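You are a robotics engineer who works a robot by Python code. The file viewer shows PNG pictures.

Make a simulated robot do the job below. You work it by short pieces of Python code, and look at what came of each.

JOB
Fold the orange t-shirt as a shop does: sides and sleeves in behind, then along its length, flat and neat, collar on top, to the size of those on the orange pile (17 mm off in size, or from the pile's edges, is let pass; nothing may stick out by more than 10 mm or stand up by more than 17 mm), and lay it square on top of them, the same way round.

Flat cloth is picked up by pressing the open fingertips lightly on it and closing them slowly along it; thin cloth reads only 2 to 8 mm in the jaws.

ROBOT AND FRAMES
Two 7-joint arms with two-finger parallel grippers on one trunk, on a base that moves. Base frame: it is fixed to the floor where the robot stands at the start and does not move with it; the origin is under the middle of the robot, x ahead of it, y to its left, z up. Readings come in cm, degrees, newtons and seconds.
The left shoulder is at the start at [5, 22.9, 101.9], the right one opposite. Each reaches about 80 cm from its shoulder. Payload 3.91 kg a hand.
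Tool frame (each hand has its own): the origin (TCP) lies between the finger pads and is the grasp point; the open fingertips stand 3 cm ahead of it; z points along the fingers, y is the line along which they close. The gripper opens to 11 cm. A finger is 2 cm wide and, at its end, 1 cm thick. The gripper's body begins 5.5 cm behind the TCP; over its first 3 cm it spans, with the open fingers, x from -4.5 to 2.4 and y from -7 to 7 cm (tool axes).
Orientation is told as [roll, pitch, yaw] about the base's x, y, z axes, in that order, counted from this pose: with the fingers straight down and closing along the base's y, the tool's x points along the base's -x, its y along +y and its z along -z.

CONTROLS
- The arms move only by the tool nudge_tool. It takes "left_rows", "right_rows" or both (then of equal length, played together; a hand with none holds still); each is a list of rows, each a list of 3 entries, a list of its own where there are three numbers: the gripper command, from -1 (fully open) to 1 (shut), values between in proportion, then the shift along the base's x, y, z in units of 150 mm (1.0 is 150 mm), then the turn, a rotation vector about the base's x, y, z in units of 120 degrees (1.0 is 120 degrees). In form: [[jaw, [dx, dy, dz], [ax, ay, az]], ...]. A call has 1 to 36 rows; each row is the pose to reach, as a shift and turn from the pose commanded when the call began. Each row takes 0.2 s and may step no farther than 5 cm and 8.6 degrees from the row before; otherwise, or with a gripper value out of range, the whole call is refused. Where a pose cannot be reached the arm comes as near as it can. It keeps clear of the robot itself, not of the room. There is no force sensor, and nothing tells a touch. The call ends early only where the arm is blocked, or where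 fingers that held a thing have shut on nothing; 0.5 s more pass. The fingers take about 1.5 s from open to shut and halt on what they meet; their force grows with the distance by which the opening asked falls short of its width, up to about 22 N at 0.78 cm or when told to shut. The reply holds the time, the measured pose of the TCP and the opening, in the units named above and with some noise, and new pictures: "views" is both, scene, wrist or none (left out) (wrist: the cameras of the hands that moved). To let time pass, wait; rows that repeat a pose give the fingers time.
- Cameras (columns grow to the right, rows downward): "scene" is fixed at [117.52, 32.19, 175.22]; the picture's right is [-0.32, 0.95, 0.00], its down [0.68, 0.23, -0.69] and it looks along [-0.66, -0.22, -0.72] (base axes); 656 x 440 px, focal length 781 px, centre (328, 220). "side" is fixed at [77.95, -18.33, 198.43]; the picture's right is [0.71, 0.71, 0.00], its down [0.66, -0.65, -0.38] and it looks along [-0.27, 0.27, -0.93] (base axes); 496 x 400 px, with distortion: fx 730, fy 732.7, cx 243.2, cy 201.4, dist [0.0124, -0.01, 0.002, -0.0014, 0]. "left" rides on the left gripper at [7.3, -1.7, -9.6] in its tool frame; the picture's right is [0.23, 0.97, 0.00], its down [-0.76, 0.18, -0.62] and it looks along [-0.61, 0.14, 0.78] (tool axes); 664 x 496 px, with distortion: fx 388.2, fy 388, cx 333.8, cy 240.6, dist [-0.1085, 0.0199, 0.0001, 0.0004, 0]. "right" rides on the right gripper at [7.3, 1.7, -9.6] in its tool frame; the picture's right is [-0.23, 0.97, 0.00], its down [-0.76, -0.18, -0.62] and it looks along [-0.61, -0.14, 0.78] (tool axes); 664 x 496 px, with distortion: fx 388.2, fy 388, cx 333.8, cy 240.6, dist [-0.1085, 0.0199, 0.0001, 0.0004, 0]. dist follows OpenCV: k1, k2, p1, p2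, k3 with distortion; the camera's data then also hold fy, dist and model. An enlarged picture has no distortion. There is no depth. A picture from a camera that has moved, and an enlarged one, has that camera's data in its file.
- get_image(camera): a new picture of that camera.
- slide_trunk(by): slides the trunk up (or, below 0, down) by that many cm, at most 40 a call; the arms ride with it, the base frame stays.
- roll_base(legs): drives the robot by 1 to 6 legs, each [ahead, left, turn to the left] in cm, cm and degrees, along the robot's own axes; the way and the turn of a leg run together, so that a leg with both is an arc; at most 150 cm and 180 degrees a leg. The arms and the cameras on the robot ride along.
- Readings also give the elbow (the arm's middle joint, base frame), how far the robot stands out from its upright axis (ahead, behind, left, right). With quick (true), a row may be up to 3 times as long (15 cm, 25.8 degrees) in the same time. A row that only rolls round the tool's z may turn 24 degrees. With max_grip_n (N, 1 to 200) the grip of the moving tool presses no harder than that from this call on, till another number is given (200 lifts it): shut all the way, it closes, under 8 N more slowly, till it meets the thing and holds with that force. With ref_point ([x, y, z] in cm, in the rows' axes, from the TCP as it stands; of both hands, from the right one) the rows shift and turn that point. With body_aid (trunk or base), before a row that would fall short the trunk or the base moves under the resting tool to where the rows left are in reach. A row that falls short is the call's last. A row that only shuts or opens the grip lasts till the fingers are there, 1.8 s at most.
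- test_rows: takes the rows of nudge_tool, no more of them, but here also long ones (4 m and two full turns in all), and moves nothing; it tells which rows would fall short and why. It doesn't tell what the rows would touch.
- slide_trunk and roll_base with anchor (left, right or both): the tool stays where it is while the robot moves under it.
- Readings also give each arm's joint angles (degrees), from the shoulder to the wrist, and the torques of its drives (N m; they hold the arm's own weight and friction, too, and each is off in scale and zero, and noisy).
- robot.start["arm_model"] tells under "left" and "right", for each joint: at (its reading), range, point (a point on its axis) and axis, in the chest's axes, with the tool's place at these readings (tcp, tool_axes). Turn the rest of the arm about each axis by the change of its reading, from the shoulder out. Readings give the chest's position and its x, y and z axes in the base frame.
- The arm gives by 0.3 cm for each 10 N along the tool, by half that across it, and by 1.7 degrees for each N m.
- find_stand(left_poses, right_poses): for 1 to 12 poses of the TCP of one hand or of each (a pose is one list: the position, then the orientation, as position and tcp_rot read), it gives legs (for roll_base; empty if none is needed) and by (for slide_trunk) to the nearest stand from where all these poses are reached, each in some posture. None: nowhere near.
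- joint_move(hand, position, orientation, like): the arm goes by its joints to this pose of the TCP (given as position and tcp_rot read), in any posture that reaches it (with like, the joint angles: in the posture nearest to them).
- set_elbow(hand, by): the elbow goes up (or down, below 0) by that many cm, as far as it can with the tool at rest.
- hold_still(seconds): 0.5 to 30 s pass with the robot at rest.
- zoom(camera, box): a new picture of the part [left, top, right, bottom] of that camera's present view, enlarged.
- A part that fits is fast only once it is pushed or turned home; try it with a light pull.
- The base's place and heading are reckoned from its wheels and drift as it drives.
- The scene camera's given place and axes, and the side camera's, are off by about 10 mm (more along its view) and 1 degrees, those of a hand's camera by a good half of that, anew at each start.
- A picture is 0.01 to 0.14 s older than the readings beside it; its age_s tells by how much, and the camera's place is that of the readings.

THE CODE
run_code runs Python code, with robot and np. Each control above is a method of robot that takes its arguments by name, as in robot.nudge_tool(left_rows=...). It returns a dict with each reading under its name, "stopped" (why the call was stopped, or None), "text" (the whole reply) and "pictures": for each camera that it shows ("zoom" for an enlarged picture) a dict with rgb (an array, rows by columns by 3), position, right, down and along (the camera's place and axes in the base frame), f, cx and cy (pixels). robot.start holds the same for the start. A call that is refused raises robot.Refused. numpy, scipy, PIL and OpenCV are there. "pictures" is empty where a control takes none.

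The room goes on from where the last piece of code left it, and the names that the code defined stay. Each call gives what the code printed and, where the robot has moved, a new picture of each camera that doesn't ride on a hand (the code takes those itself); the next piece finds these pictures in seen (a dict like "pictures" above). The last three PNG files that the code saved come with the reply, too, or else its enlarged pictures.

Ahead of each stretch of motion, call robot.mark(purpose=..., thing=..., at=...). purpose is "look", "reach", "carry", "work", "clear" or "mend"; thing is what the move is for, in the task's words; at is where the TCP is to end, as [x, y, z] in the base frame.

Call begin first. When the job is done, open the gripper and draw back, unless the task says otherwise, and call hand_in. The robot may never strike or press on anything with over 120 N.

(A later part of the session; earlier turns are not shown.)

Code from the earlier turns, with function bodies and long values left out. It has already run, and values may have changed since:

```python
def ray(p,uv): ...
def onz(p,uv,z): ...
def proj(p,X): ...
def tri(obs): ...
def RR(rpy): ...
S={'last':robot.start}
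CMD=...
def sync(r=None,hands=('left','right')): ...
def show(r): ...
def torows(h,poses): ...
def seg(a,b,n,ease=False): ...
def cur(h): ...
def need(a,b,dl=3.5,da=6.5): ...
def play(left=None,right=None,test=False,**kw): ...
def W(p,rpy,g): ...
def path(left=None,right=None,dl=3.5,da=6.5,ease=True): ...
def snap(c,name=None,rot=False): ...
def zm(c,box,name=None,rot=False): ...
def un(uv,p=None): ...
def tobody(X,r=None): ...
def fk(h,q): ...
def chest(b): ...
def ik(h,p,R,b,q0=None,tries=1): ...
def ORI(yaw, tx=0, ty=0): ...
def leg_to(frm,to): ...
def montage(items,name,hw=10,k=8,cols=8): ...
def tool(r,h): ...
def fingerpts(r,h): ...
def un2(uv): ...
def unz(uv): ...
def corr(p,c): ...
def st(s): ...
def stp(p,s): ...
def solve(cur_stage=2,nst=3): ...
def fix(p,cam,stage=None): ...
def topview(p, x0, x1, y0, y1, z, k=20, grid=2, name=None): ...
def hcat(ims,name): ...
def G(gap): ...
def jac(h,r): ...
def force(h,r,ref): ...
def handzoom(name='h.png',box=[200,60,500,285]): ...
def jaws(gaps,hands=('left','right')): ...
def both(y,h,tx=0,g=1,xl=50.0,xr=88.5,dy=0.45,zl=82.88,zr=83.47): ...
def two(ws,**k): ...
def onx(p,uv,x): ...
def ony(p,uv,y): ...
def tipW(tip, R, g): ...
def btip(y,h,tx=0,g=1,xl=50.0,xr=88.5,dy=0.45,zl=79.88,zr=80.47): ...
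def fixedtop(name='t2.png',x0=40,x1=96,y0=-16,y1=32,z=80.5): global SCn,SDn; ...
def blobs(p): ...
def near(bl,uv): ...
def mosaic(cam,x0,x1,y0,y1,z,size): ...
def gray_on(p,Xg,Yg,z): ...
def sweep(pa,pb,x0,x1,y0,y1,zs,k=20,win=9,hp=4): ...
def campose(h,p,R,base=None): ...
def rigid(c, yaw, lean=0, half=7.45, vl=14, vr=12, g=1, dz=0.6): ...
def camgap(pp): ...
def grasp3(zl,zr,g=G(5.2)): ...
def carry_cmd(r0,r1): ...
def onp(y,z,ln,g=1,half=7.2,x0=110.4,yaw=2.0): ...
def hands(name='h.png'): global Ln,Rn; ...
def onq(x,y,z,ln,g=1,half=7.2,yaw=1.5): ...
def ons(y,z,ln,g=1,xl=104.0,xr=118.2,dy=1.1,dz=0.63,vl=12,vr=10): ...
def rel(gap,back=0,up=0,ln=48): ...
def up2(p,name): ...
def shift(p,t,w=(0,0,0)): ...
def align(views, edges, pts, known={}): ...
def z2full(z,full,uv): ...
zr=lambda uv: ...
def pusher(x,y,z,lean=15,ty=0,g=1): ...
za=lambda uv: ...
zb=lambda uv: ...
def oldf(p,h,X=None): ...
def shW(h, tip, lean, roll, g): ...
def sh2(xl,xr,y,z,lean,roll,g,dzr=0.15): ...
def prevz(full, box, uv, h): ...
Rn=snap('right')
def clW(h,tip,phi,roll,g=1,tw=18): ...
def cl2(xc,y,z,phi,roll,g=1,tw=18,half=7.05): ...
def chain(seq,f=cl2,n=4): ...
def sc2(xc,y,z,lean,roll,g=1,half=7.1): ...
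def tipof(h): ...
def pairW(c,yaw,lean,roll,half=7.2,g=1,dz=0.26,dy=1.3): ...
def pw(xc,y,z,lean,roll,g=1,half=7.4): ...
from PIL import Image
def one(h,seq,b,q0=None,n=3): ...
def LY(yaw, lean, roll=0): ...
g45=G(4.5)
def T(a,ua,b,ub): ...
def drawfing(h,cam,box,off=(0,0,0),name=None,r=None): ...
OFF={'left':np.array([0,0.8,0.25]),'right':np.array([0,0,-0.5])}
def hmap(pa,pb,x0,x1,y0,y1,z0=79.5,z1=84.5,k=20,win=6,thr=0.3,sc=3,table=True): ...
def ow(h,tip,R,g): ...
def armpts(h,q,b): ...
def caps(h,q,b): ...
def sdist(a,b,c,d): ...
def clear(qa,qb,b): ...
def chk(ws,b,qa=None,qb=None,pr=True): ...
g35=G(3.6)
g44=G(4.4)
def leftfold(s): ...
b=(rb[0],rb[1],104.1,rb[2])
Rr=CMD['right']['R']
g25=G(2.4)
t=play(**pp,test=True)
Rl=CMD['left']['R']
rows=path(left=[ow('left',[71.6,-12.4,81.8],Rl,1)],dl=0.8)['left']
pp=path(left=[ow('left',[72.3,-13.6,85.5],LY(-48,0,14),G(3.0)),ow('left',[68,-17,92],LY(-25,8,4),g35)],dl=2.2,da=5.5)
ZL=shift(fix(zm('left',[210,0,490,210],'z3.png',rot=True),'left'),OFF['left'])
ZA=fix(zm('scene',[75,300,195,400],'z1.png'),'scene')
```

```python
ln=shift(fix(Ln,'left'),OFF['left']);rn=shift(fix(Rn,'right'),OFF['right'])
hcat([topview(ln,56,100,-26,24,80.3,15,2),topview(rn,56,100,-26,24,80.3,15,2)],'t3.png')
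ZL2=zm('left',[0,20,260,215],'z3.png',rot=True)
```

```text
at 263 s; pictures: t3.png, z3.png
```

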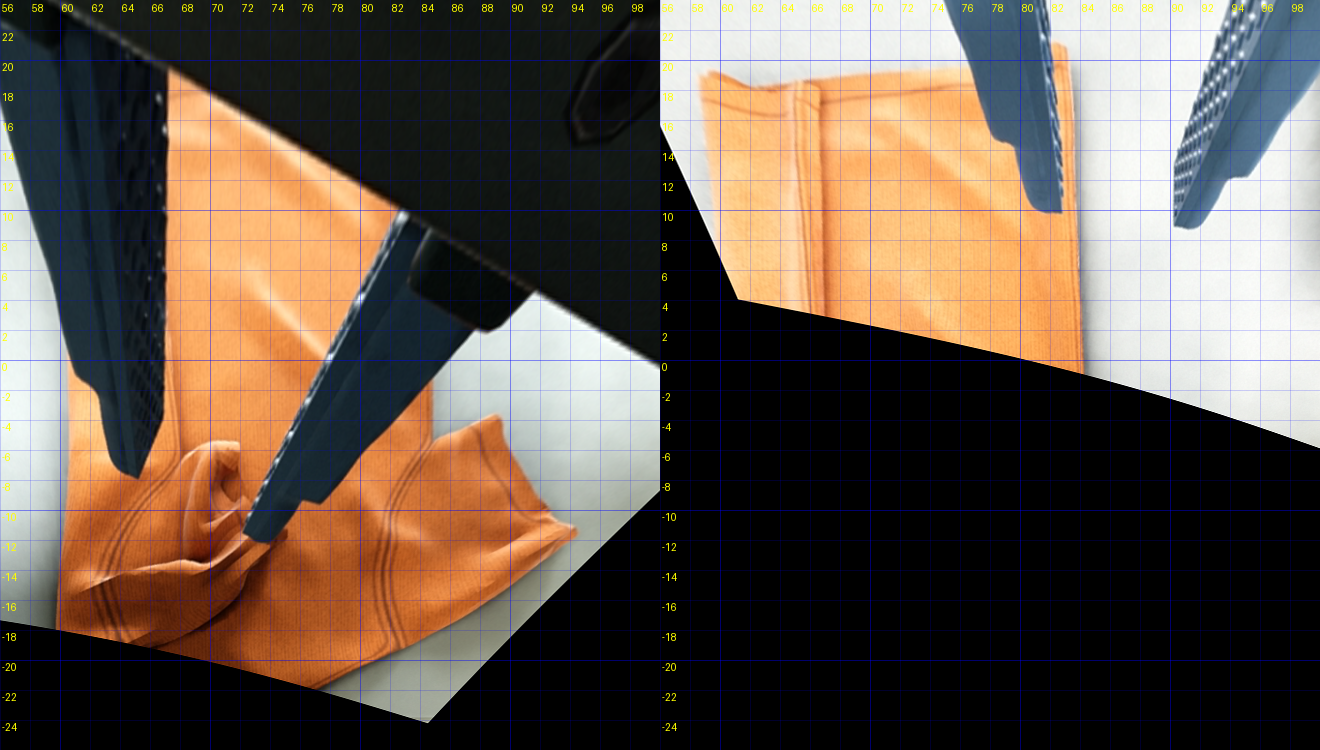

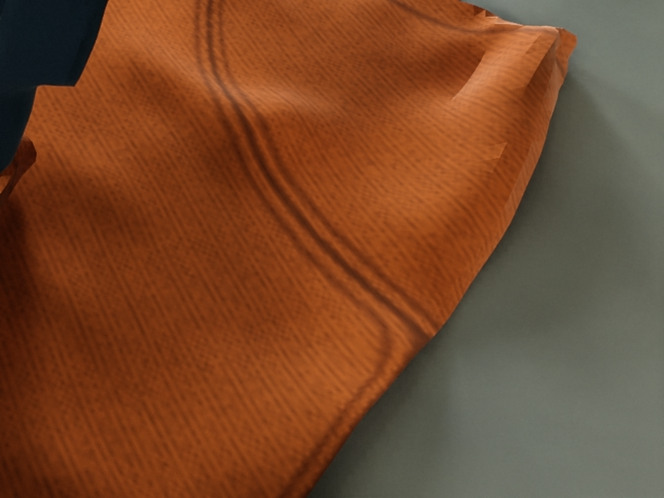

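```python
robot.mark(purpose='work',thing='orange t-shirt: smooth the folded left side',at=[62.5,16,84])
RLp=LY(-25,4,0);RRp=LY(4,18,0);g15=G(1.5);g28=G(2.8)
pp=path(left=[ow('left',[66,-18,89],LY(-25,6,2),g25),ow('left',[63.6,-19,85],RLp,g15),ow('left',[63.2,-19.2,81.6],RLp,g15)],
        right=[ow('right',[73,10,88.5],LY(2,15,5),g28),ow('right',[63.5,14.3,84],RRp,g28),ow('right',[63.0,14.6,81.8],RRp,g28)],dl=3.2)
chk([(pp['left'][i],pp['right'][i]) for i in range(0,len(pp['left']),3)],b)
r=play(**pp);ref=r
zl,zr=80.7,80.8
for i in range(5):
    r=play(left=[ow('left',[63.2,-19.2,zl],RLp,g15)],right=[ow('right',[63.0,14.6,zr],RRp,g28)])
    fl,fr=force('left',r,ref),force('right',r,ref);print(zl,fl,zr,fr)
    dl_=abs(fl[2])<2.5;dr_=abs(fr[2])<3.5
    if not(dl_ or dr_):break
    zl-=0.2*dl_;zr-=0.2*dr_
hands()
```

```text
[ 113.    1.  -94.  111.  -78.   79. -111.] 0.0 | [ 110.   68. -101.  109.  -83.   80. -127.] 0.0 clear 12.9
   [ 111.    3.  -95.  113.  -79.   78. -111.] 0.0 | [ 103.   52.  -97.  100.  -90.   79. -120.] 0.0 clear 11.0
   [ 108.    6.  -96.  116.  -82.   78. -110.] 0.0 | [  96.   36.  -94.   87.  -97.   80. -117.] 0.0 clear 11.3
   [ 102.    9.  -98.  119.  -86.   78. -110.] 0.0 | [  93.   20.  -96.   70. -102.   77. -118.] 0.0 clear 12.2
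t 265.8 stopped: None
  left [63.17, -20.19, 84.32] [0.0, -4.1, 65.2] gap 1.45 q [103.6, 7.9, -106.0, 119.4, -88.8, 69.9, -109.0] elb [34.01, -21.18, 112.71]
  right [62.6, 13.62, 85.06] [0.1, -17.8, 93.9] gap 2.74 q [96.3, 17.8, -106.8, 67.7, -94.7, 69.7, -117.3] elb [88.19, -7.7, 108.71]
t 266.4 stopped: None
  left [63.13, -20.17, 83.5] [0.0, -4.1, 65.2] gap 1.45 q [102.8, 7.7, -107.0, 119.3, -90.1, 69.3, -108.5] elb [34.11, -21.0, 112.2]
  right [62.61, 13.64, 84.1] [0.1, -17.8, 93.8] gap 2.74 q [95.4, 17.6, -107.2, 67.5, -95.3, 68.9, -117.0] elb [88.09, -7.61, 108.19]
80.7 [-2.2 -0.8  4. ] 80.8 [ 1.3 -1.4  1.4]
t 267.0 stopped: None
  left [63.14, -20.19, 83.48] [0.0, -4.1, 65.2] gap 1.45 q [102.8, 7.7, -107.0, 119.3, -90.2, 69.3, -108.5] elb [34.11, -21.0, 112.2]
  right [62.59, 13.63, 83.93] [0.2, -17.9, 93.8] gap 2.74 q [95.2, 17.6, -107.2, 67.5, -95.4, 68.7, -116.9] elb [88.1, -7.6, 108.1]
80.7 [-1.5 -0.1  2.1] 80.6 [ 1.3 -0.8  2.1]
t 267.7 stopped: None
  left [63.11, -20.21, 83.31] [0.0, -4.1, 65.2] gap 1.45 q [102.6, 7.6, -107.2, 119.3, -90.5, 69.2, -108.4] elb [34.18, -20.99, 112.09]
  right [62.57, 13.62, 83.88] [0.2, -17.9, 93.8] gap 2.74 q [95.1, 17.6, -107.2, 67.5, -95.5, 68.5, -116.9] elb [88.1, -7.6, 108.1]
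80.5 [-2.4 -0.3  3.5] 80.39999999999999 [ 1.1 -0.5  3.8]
at 268 s; pictures: scene, side, h.png
```

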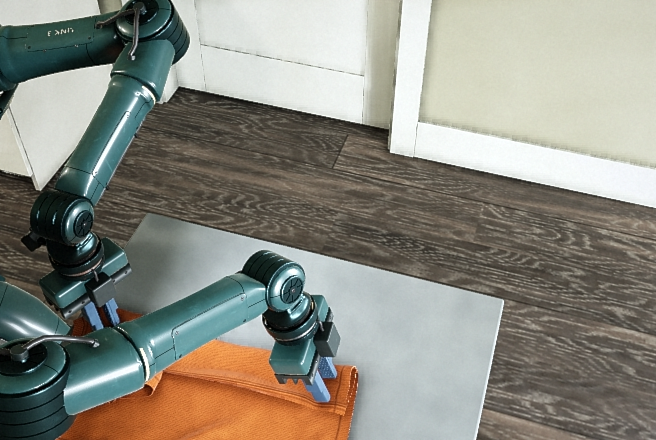

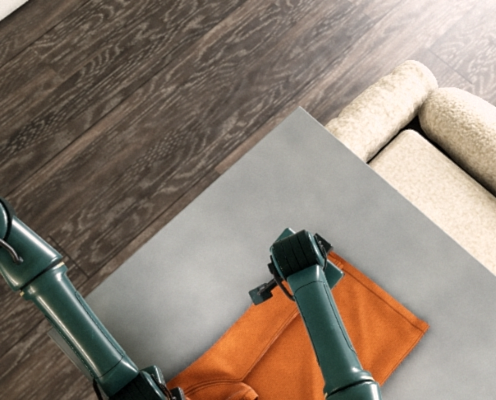

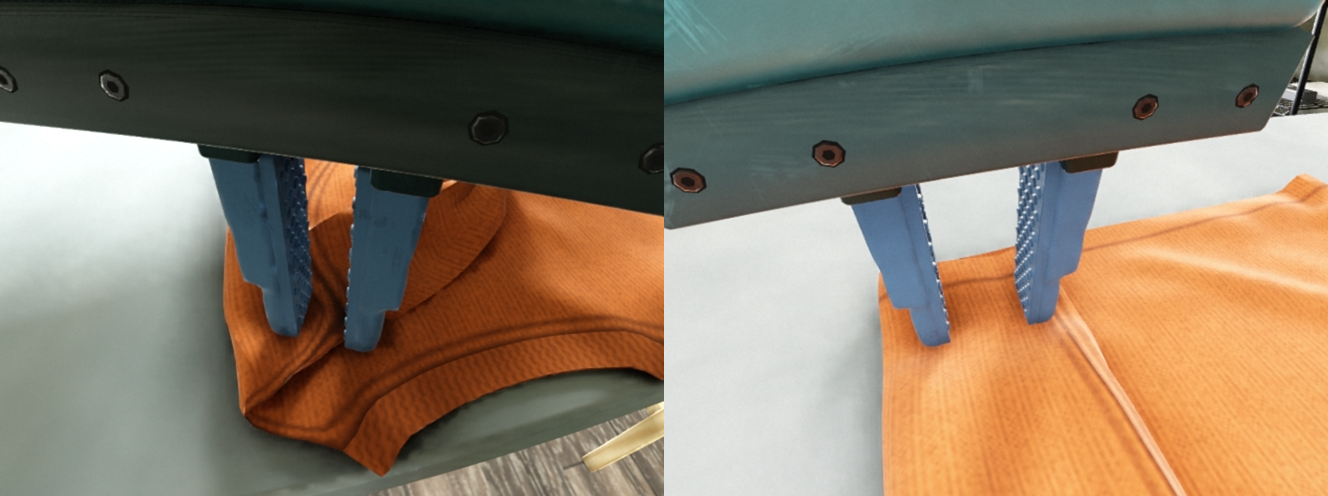

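```python
Lp=ow('left',[63.2,-19.2,80.2],RLp,g15)
rows=[ow('right',[63.0,14.6,80.35],RRp,g28)]+[ow('right',[63.0+0.3*s,14.6+2.3*s,80.33],LY(4-3*s,18),g28) for s in(0.2,0.45,0.7,0.9,1)]
r=play(left=[Lp]*len(rows),right=rows);print(force('left',r,ref),force('right',r,ref))
hands()
fixedtop('t2.png',50,90,-26,24,80.6)
```

```text
t 269.3 stopped: None
  left [63.14, -20.21, 83.21] [0.1, -4.2, 65.2] gap 1.45 q [102.5, 7.5, -107.3, 119.2, -90.7, 69.2, -108.3] elb [34.18, -20.99, 112.09]
  right [62.82, 15.84, 83.89] [0.2, -17.8, 91.0] gap 2.74 q [93.9, 15.0, -106.6, 59.4, -94.2, 69.0, -119.7] elb [86.71, -7.62, 107.49]
[-2.3  0.3  7.9] [ 1.6 -3.2  3.9]
at 269 s; pictures: scene, side, h.png, t2.png
```

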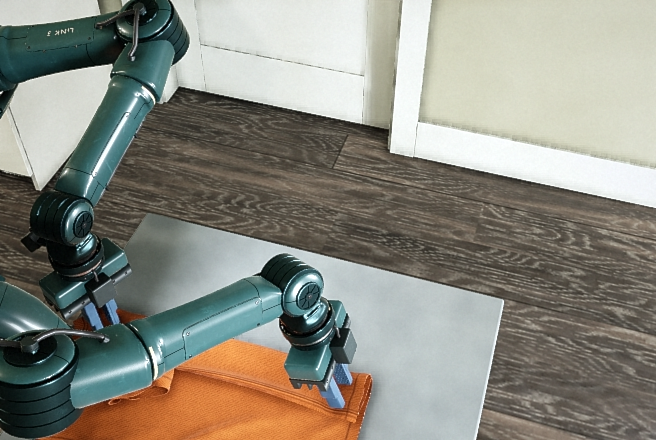

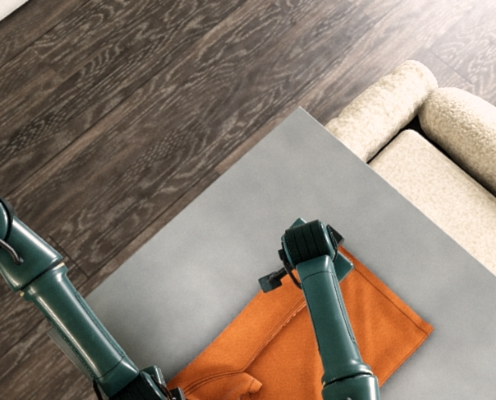

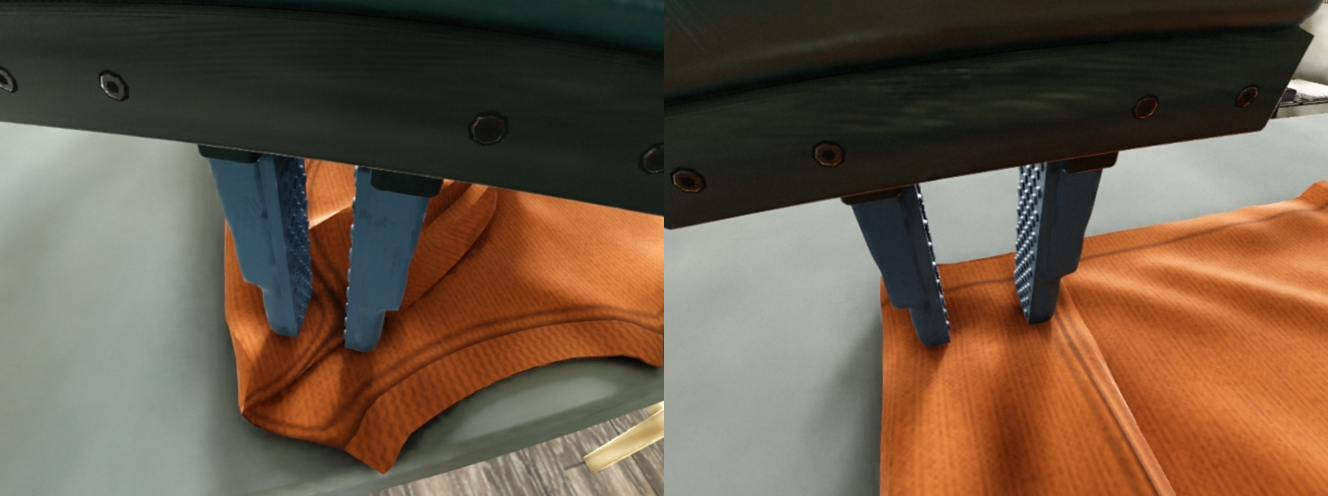

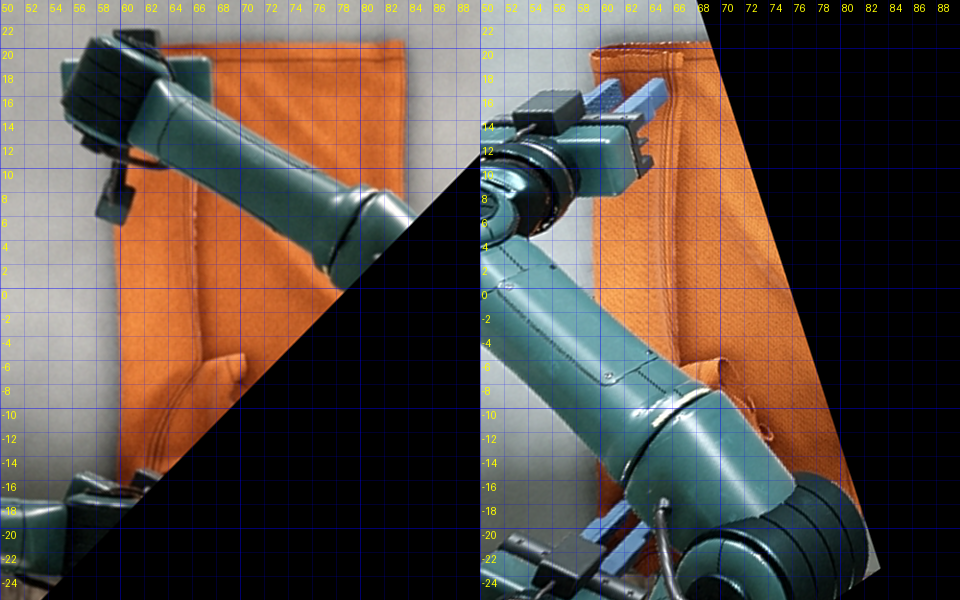

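```python
robot.mark(purpose='reach',thing='left sleeve of the orange t-shirt',at=[67,-14,90])
RLs=LY(-30,5,0)
r=play(**path(left=[ow('left',[63.2,-19.2,83],RLp,g15),ow('left',[66.5,-15.5,88.5],RLs,g25)],dl=2.2))
ZL=shift(fix(zm('left',[180,0,500,240],'z3.png',rot=True),'left'),OFF['left'])
ZB=fix(zm('side',[170,325,290,400],'zs.png'),'side')
hcat([Image.open('z3.png'),topview(ZL,58,78,-20,-2,81.2,28,1)],'z.png')
```

```text
t 271.7 stopped: None
  left [66.4, -16.52, 91.17] [0.0, -5.2, 60.0] gap 2.35 q [108.4, 4.3, -97.6, 108.6, -78.8, 75.9, -121.7] elb [36.2, -21.31, 115.49]
  right [62.81, 15.88, 83.89] [0.2, -17.9, 91.1] gap 2.74 q [93.9, 15.0, -106.6, 59.4, -94.2, 69.0, -119.7] elb [86.59, -7.61, 107.38]
at 272 s; pictures: scene, side, z3.png, zs.png, z.png
```

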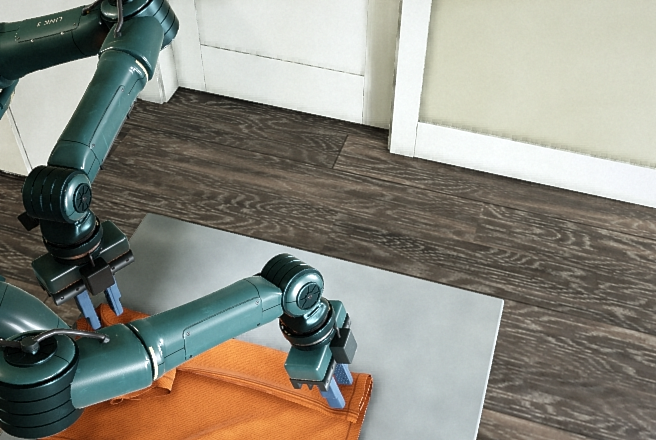

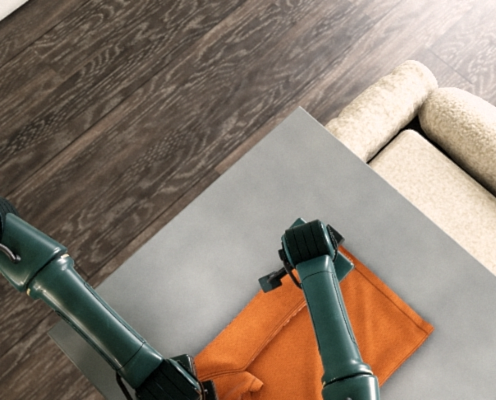

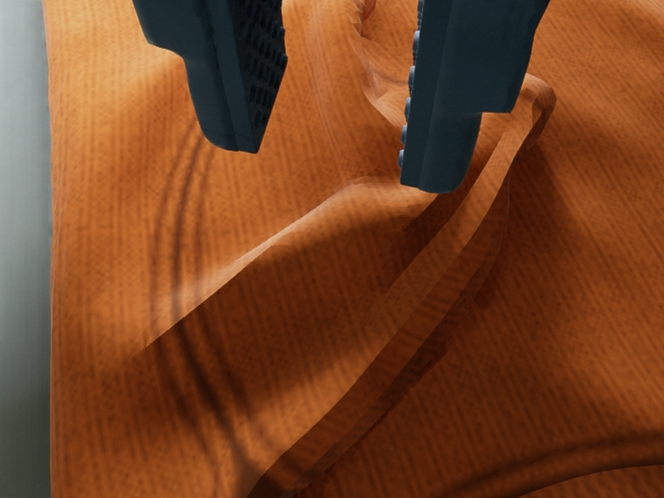

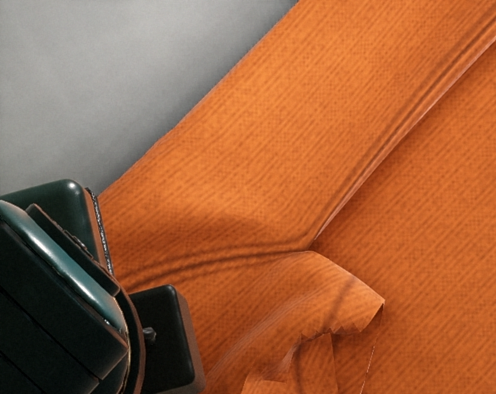

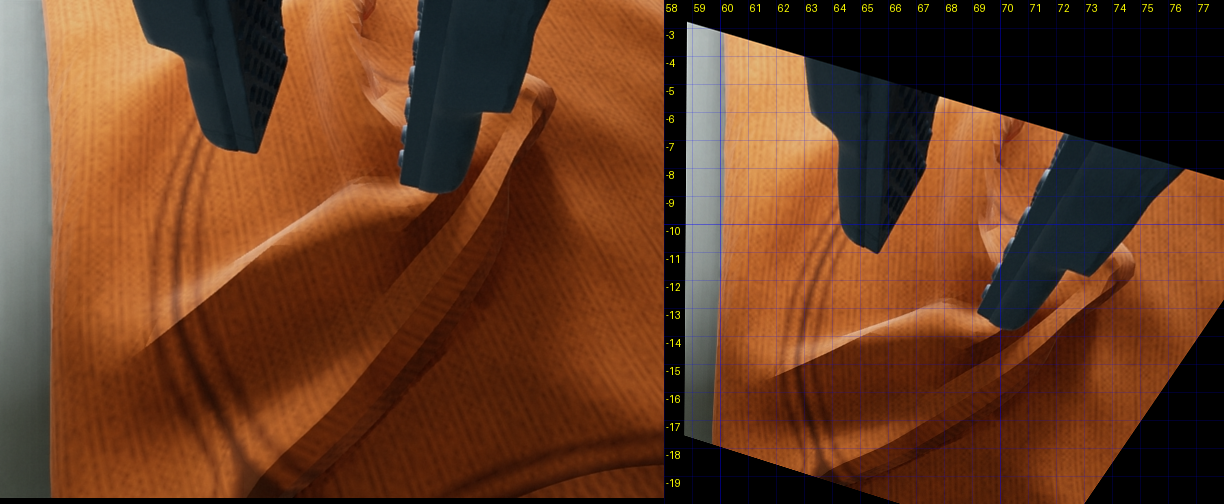

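```python
def spread(h,A,yaw,gap,zA,zB,lean=0,sgn=1):
    # finger A's pad face stays at A; finger B lies 'gap' further along the hand's closing line
    e=sgn*np.array([np.cos(np.radians(yaw)),np.sin(np.radians(yaw)),0])
    roll=-sgn*np.degrees(np.arctan2(zB-zA,gap+2.0))
    c=np.array([A[0],A[1],0])+e*gap/2;c[2]=(zA+zB)/2
    return ow(h,c,LY(yaw,lean,roll),G(gap))
robot.mark(purpose='work',thing='orange t-shirt: smooth the left sleeve',at=[70,-11.6,83.3])
A=(64.7,-9.7)
w0=spread('left',A,-13,1.3,80.4,80.6)
r=play(**path(left=[(w0[0]+[0,0,2.5],w0[1],w0[2]),w0],dl=2.2));print(force('left',r,ref))
rows=[spread('left',A,-13,g,80.35,80.65) for g in np.linspace(2.2,10.9,10)]
r=play(left=rows);print(force('left',r,ref))
ZL=shift(fix(zm('left',[60,0,600,405],'z3.png',rot=True),'left'),OFF['left'])
ZB=fix(zm('side',[170,325,290,400],'zs.png'),'side')
hcat([Image.open('z3.png'),Image.open('zs.png')],'z.png')
```

```text
t 273.4 stopped: None
  left [65.2, -10.62, 83.29] [-3.5, 0.0, 76.9] gap 1.25 q [98.6, 2.6, -105.8, 93.7, -80.3, 71.1, -119.2] elb [36.69, -19.89, 110.09]
  right [62.82, 15.89, 83.88] [0.2, -17.9, 91.0] gap 2.74 q [93.8, 14.9, -106.6, 59.3, -94.3, 68.8, -119.7] elb [86.58, -7.6, 107.5]
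[-1.2 -0.4 -0.4]
t 275.6 stopped: None
  left [69.93, -11.69, 83.25] [-1.2, 0.1, 77.1] gap 10.79 q [98.6, -6.5, -105.2, 88.9, -80.2, 73.2, -114.4] elb [41.61, -19.21, 110.09]
  right [62.82, 15.88, 83.89] [0.2, -17.9, 91.0] gap 2.74 q [93.8, 14.9, -106.6, 59.3, -94.3, 68.9, -119.7] elb [86.58, -7.6, 107.5]
[-1.7 -1.3  0.6]
at 276 s; pictures: scene, side, z3.png, zs.png, z.png
```

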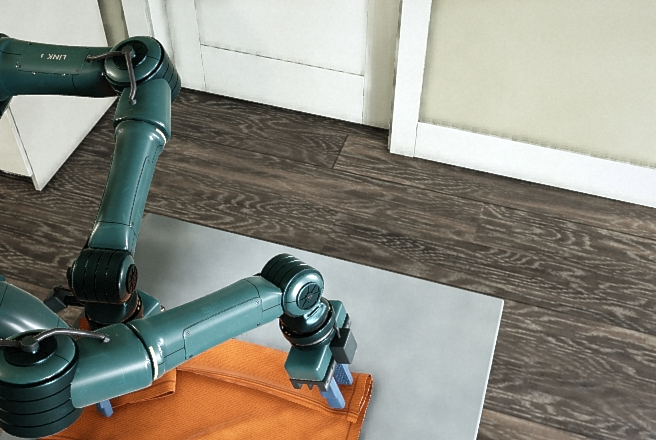

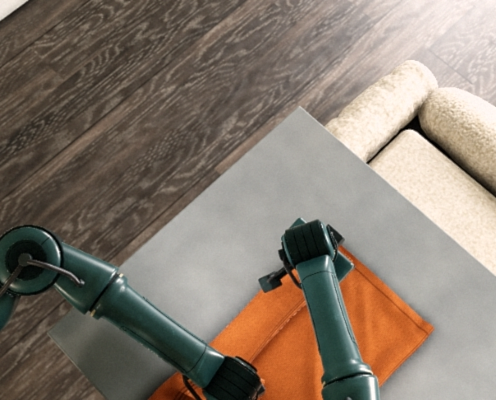

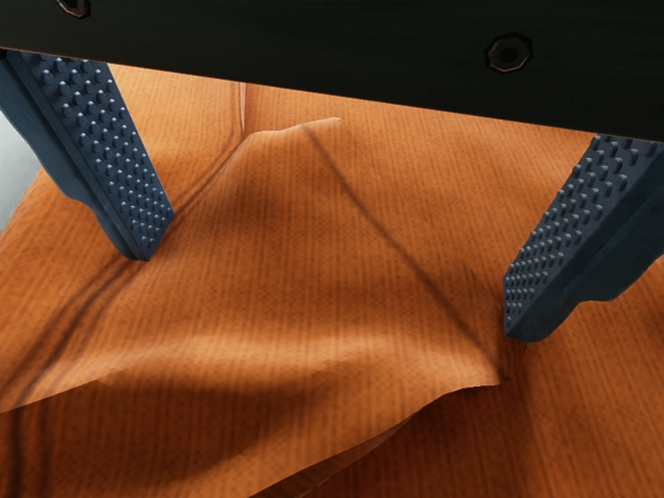

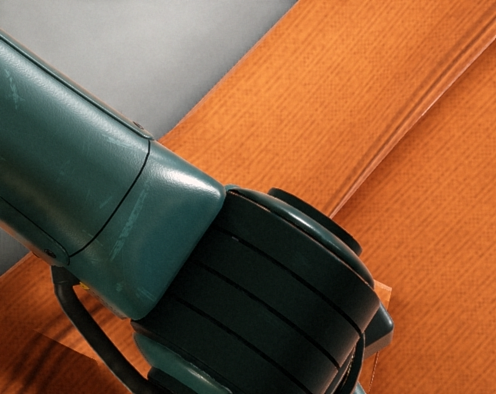

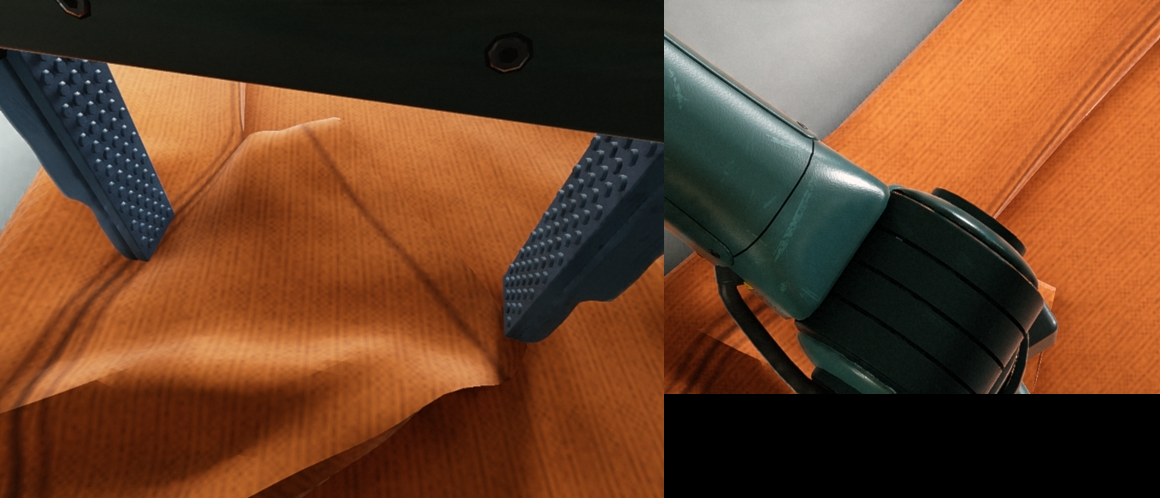

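```python
robot.mark(purpose='clear',thing='folded left side of the orange t-shirt',at=[68,-18,93])
tl=tipof('left')+OFF['left'];tr=tipof('right')+OFF['right'];Rl=CMD['left']['R'];Rr=CMD['right']['R']
pp=path(left=[ow('left',tl+[0,0,2.6],Rl,CMD['left']['g']),ow('left',[69,-14,87],LY(-13,2,0),G(7)),ow('left',[68,-18,90],LY(-12,4,0),g45)],
        right=[ow('right',tr+[0,0,2.6],Rr,g28),ow('right',[78,7,90],LY(-8,13,4),g35),ow('right',[90,-10,91],LY(-30,8,6),g44)],dl=3.4)
o,_,_=chk([(pp['left'][i],pp['right'][i]) for i in range(0,len(pp['left']),3)],b)
r=play(**pp)
hands()
ZL=shift(fix(zm('left',[150,0,550,300],'z3.png',rot=True),'left'),OFF['left'])
ZA=fix(zm('scene',[65,295,205,415],'z1.png'),'scene')
hcat([Image.open('z3.png'),Image.open('z1.png')],'z.png')
fixedtop('t2.png',50,90,-26,24,80.6)
```

```text
[ 100.   -5. -102.   90.  -79.   77. -114.] 0.0 | [  95.   15. -103.   60.  -95.   72. -120.] 0.0 clear 2.6
   [ 102.   -4.  -99.   95.  -80.   78. -111.] 0.0 | [ 104.   32. -108.   84.  -91.   74. -111.] 0.0 clear 4.5
   [ 104.   -2.  -97.   99.  -79.   80. -108.] 0.0 | [ 113.   48. -109.  100.  -87.   78. -107.] 0.0 clear 4.5
   [ 106.   -0.  -95.  104.  -79.   80. -104.] 0.0 | [ 119.   62. -111.  118.  -87.   82.  -94.] 0.0 clear 3.7
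   [ 108.    1.  -94.  108.  -77.   80. -100.] 0.0 | [ 128.   77. -114.  133.  -85.   89.  -85.] 0.0 clear 5.0
t 279.0 stopped: None
  left [67.93, -18.9, 92.73] [-0.3, -3.9, 78.0] gap 4.43 q [111.6, 1.0, -95.9, 109.4, -74.9, 77.1, -100.1] elb [38.1, -21.5, 117.19]
  right [89.6, -10.54, 94.39] [6.0, -8.2, 60.2] gap 4.44 q [120.0, 84.3, -103.7, 137.6, -85.0, 93.8, -83.3] elb [116.71, -26.61, 108.1]
at 279 s; pictures: scene, side, z1.png, z.png, t2.png
```

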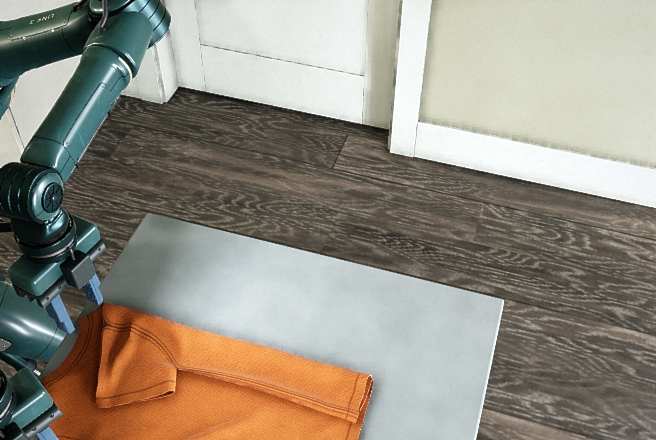

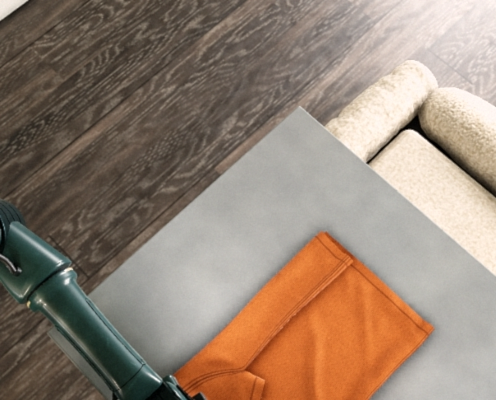

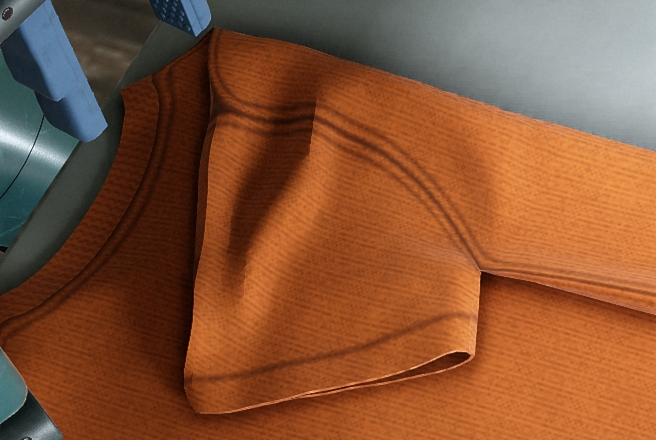

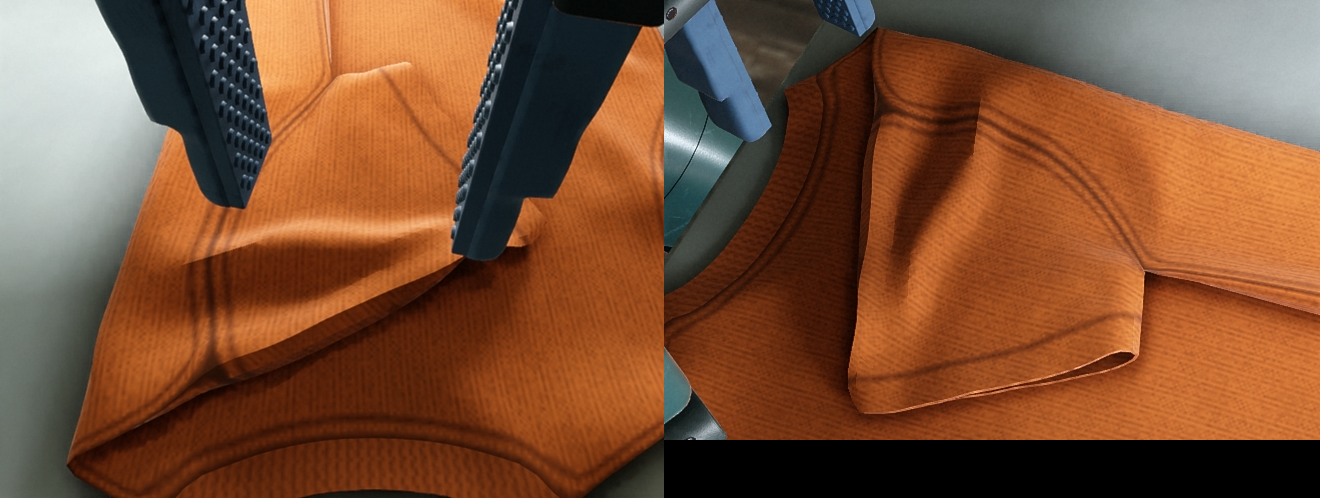

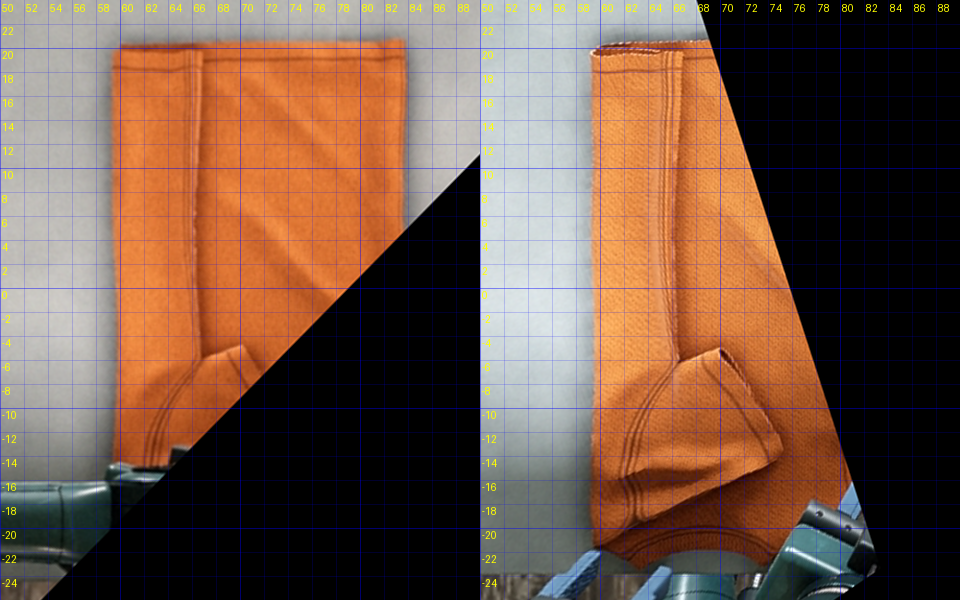

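```python
RS0=shift(fix(zm('right',[130,0,530,300],'z3.png',rot=True),'right'),OFF['right'])
topview(RS0,78,100,-20,2,80.4,28,1,'t3.png')
robot.mark(purpose='reach',thing='right sleeve and right hem corner of the orange t-shirt',at=[91.5,-11.5,84])
r0=S['last']
leg=leg_to(r0['robot x, y, heading'],(70.3,-49,77));print(leg)
r=robot.roll_base(legs=[leg]);show(r);print(r['robot x, y, heading'],r['chest position'],r['stands out'])
if r['stopped']:print(r['text'])
carry_cmd(r0,r);print(tipof('left'),tipof('right'))
rb=r['chest position'];b=(rb[0],rb[1],r['robot x, y, heading'][2],rb[2])
hands()
```

```text
[0.2614112599240888, -3.2629654715787795, -27.099999999999994]
t 280.8 stopped: None
  left [85.0, -22.27, 92.72] [-0.2, -3.9, 50.7] gap 4.43 q [111.6, 0.9, -95.9, 109.4, -74.9, 77.1, -100.1] elb [57.29, -10.9, 117.19]
  right [108.08, -24.75, 94.42] [6.0, -8.2, 32.9] gap 4.44 q [120.0, 84.2, -103.7, 137.5, -84.9, 93.8, -83.3] elb [124.92, -51.5, 108.1]
[69.98, -48.66, 77.3] [70.52, -48.75, 106.01] [40.0, 30.0, 30.0, 60.0]
[ 85.1254333  -22.18727008  89.74255327] [108.31296114 -24.23538916  91.50162322]
at 281 s; pictures: scene, side, z3.png, t3.png, h.png
```

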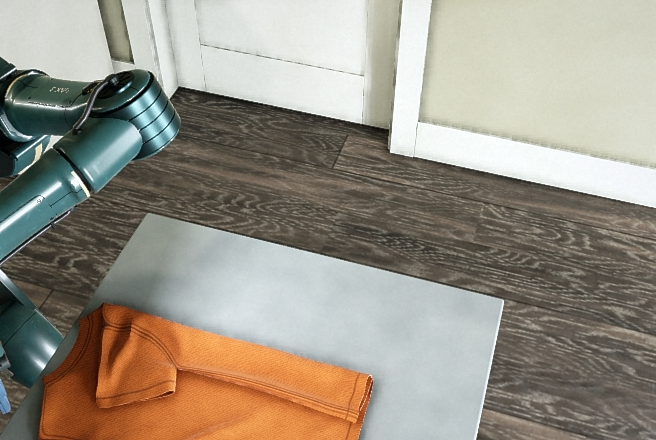

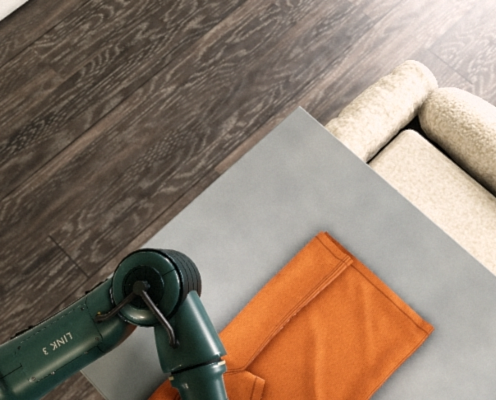

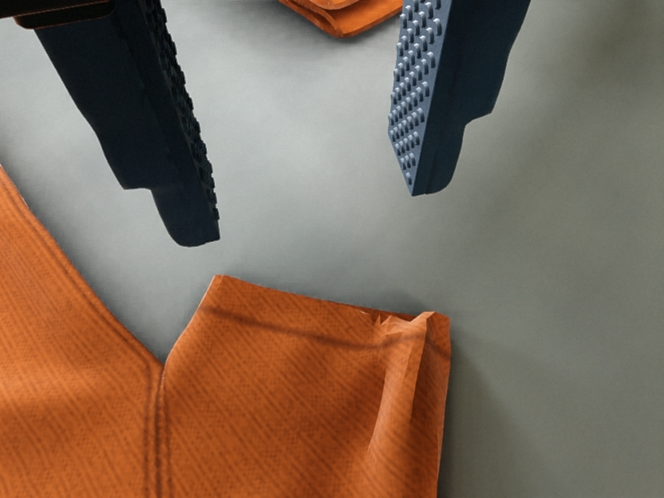

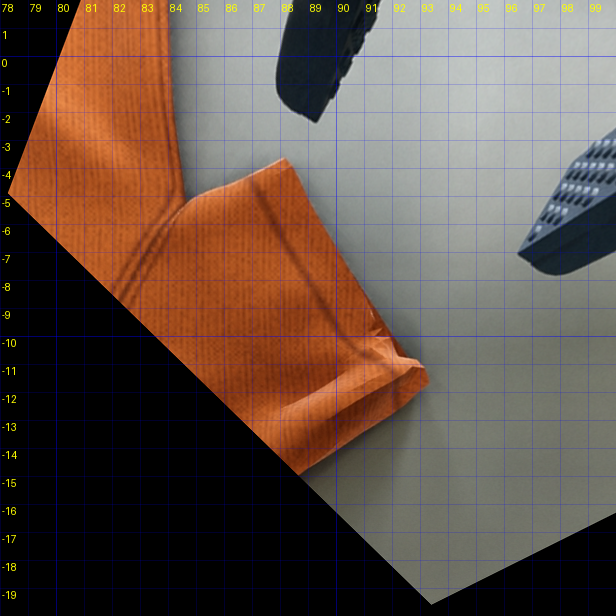

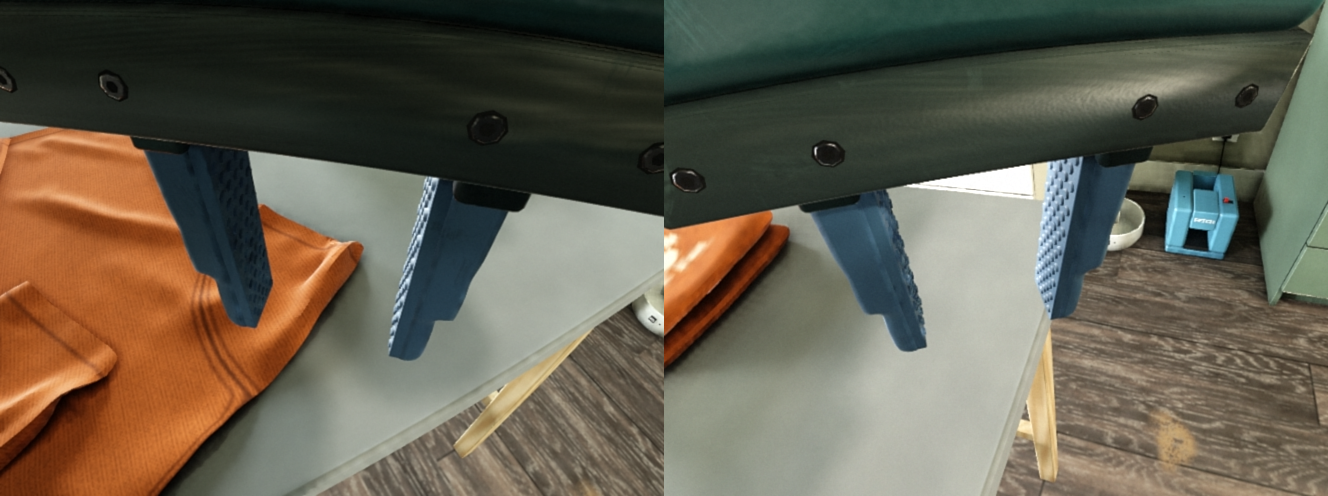

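```python
RLh=LY(0,16);RRs=LY(-55,0,0)
pp=path(left=[ow('left',[80,-3,90],LY(-18,10),g44),ow('left',[82,13,87],LY(-2,15),g44),ow('left',[82.6,16.5,84],RLh,g44)],
        right=[ow('right',[102,-21,90],LY(-56,5,4),g44),ow('right',[94,-15.5,87],LY(-55,1,1),g44),ow('right',[91.5,-13.2,84.5],RRs,g44)],dl=3.4)
o,_,_=chk([(pp['left'][i],pp['right'][i]) for i in list(range(0,len(pp['left']),3))+[-1]],b)
if o[:,2].min()>2 and o[:,:2].max()<0.1:
    r=play(**pp)
    hands()
    ln=shift(fix(Ln,'left'),OFF['left']);rn=shift(fix(Rn,'right'),OFF['right'])
    hcat([topview(ln,74,90,10,24,80.6,32,1),topview(rn,82,98,-16,-2,80.4,32,1)],'t3.png')
    fixedtop('t2.png',50,90,-26,24,80.6)
```

```text
[ 112.    4.  -97.  109.  -76.   77. -101.] 0.0 | [ 119.   82. -104.  137.  -84.   93.  -81.] 0.0 clear 7.1
   [ 111.   12. -101.  103.  -80.   78. -104.] 0.0 | [113.  73. -99. 136. -83.  92. -74.] 0.0 clear 7.9
   [ 107.   15. -103.   91.  -84.   78. -108.] 0.0 | [108.  63. -97. 133. -83.  90. -68.] 0.0 clear 10.0
   [ 101.    8. -103.   66.  -89.   78. -114.] 0.0 | [102.  50. -95. 125. -84.  88. -63.] 0.0 clear 10.3
   [  94.   -3. -104.   39.  -90.   75. -124.] 0.0 | [ 97.  39. -96. 116. -86.  86. -61.] 0.0 clear 8.7
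   [  94.   -3. -104.   39.  -90.   75. -124.] 0.0 | [ 97.  39. -96. 116. -86.  86. -61.] 0.0 clear 8.7
t 283.9 stopped: None
  left [82.66, 14.94, 86.61] [-0.4, -15.6, 89.9] gap 4.43 q [94.9, -3.0, -107.7, 39.1, -85.5, 73.2, -124.2] elb [59.7, -9.5, 108.09]
  right [91.03, -13.29, 87.93] [0.0, 0.0, 35.2] gap 4.44 q [105.4, 37.1, -106.1, 115.6, -81.6, 78.8, -62.3] elb [116.39, -28.5, 112.39]
at 284 s; pictures: scene, side, h.png, t3.png, t2.png
```

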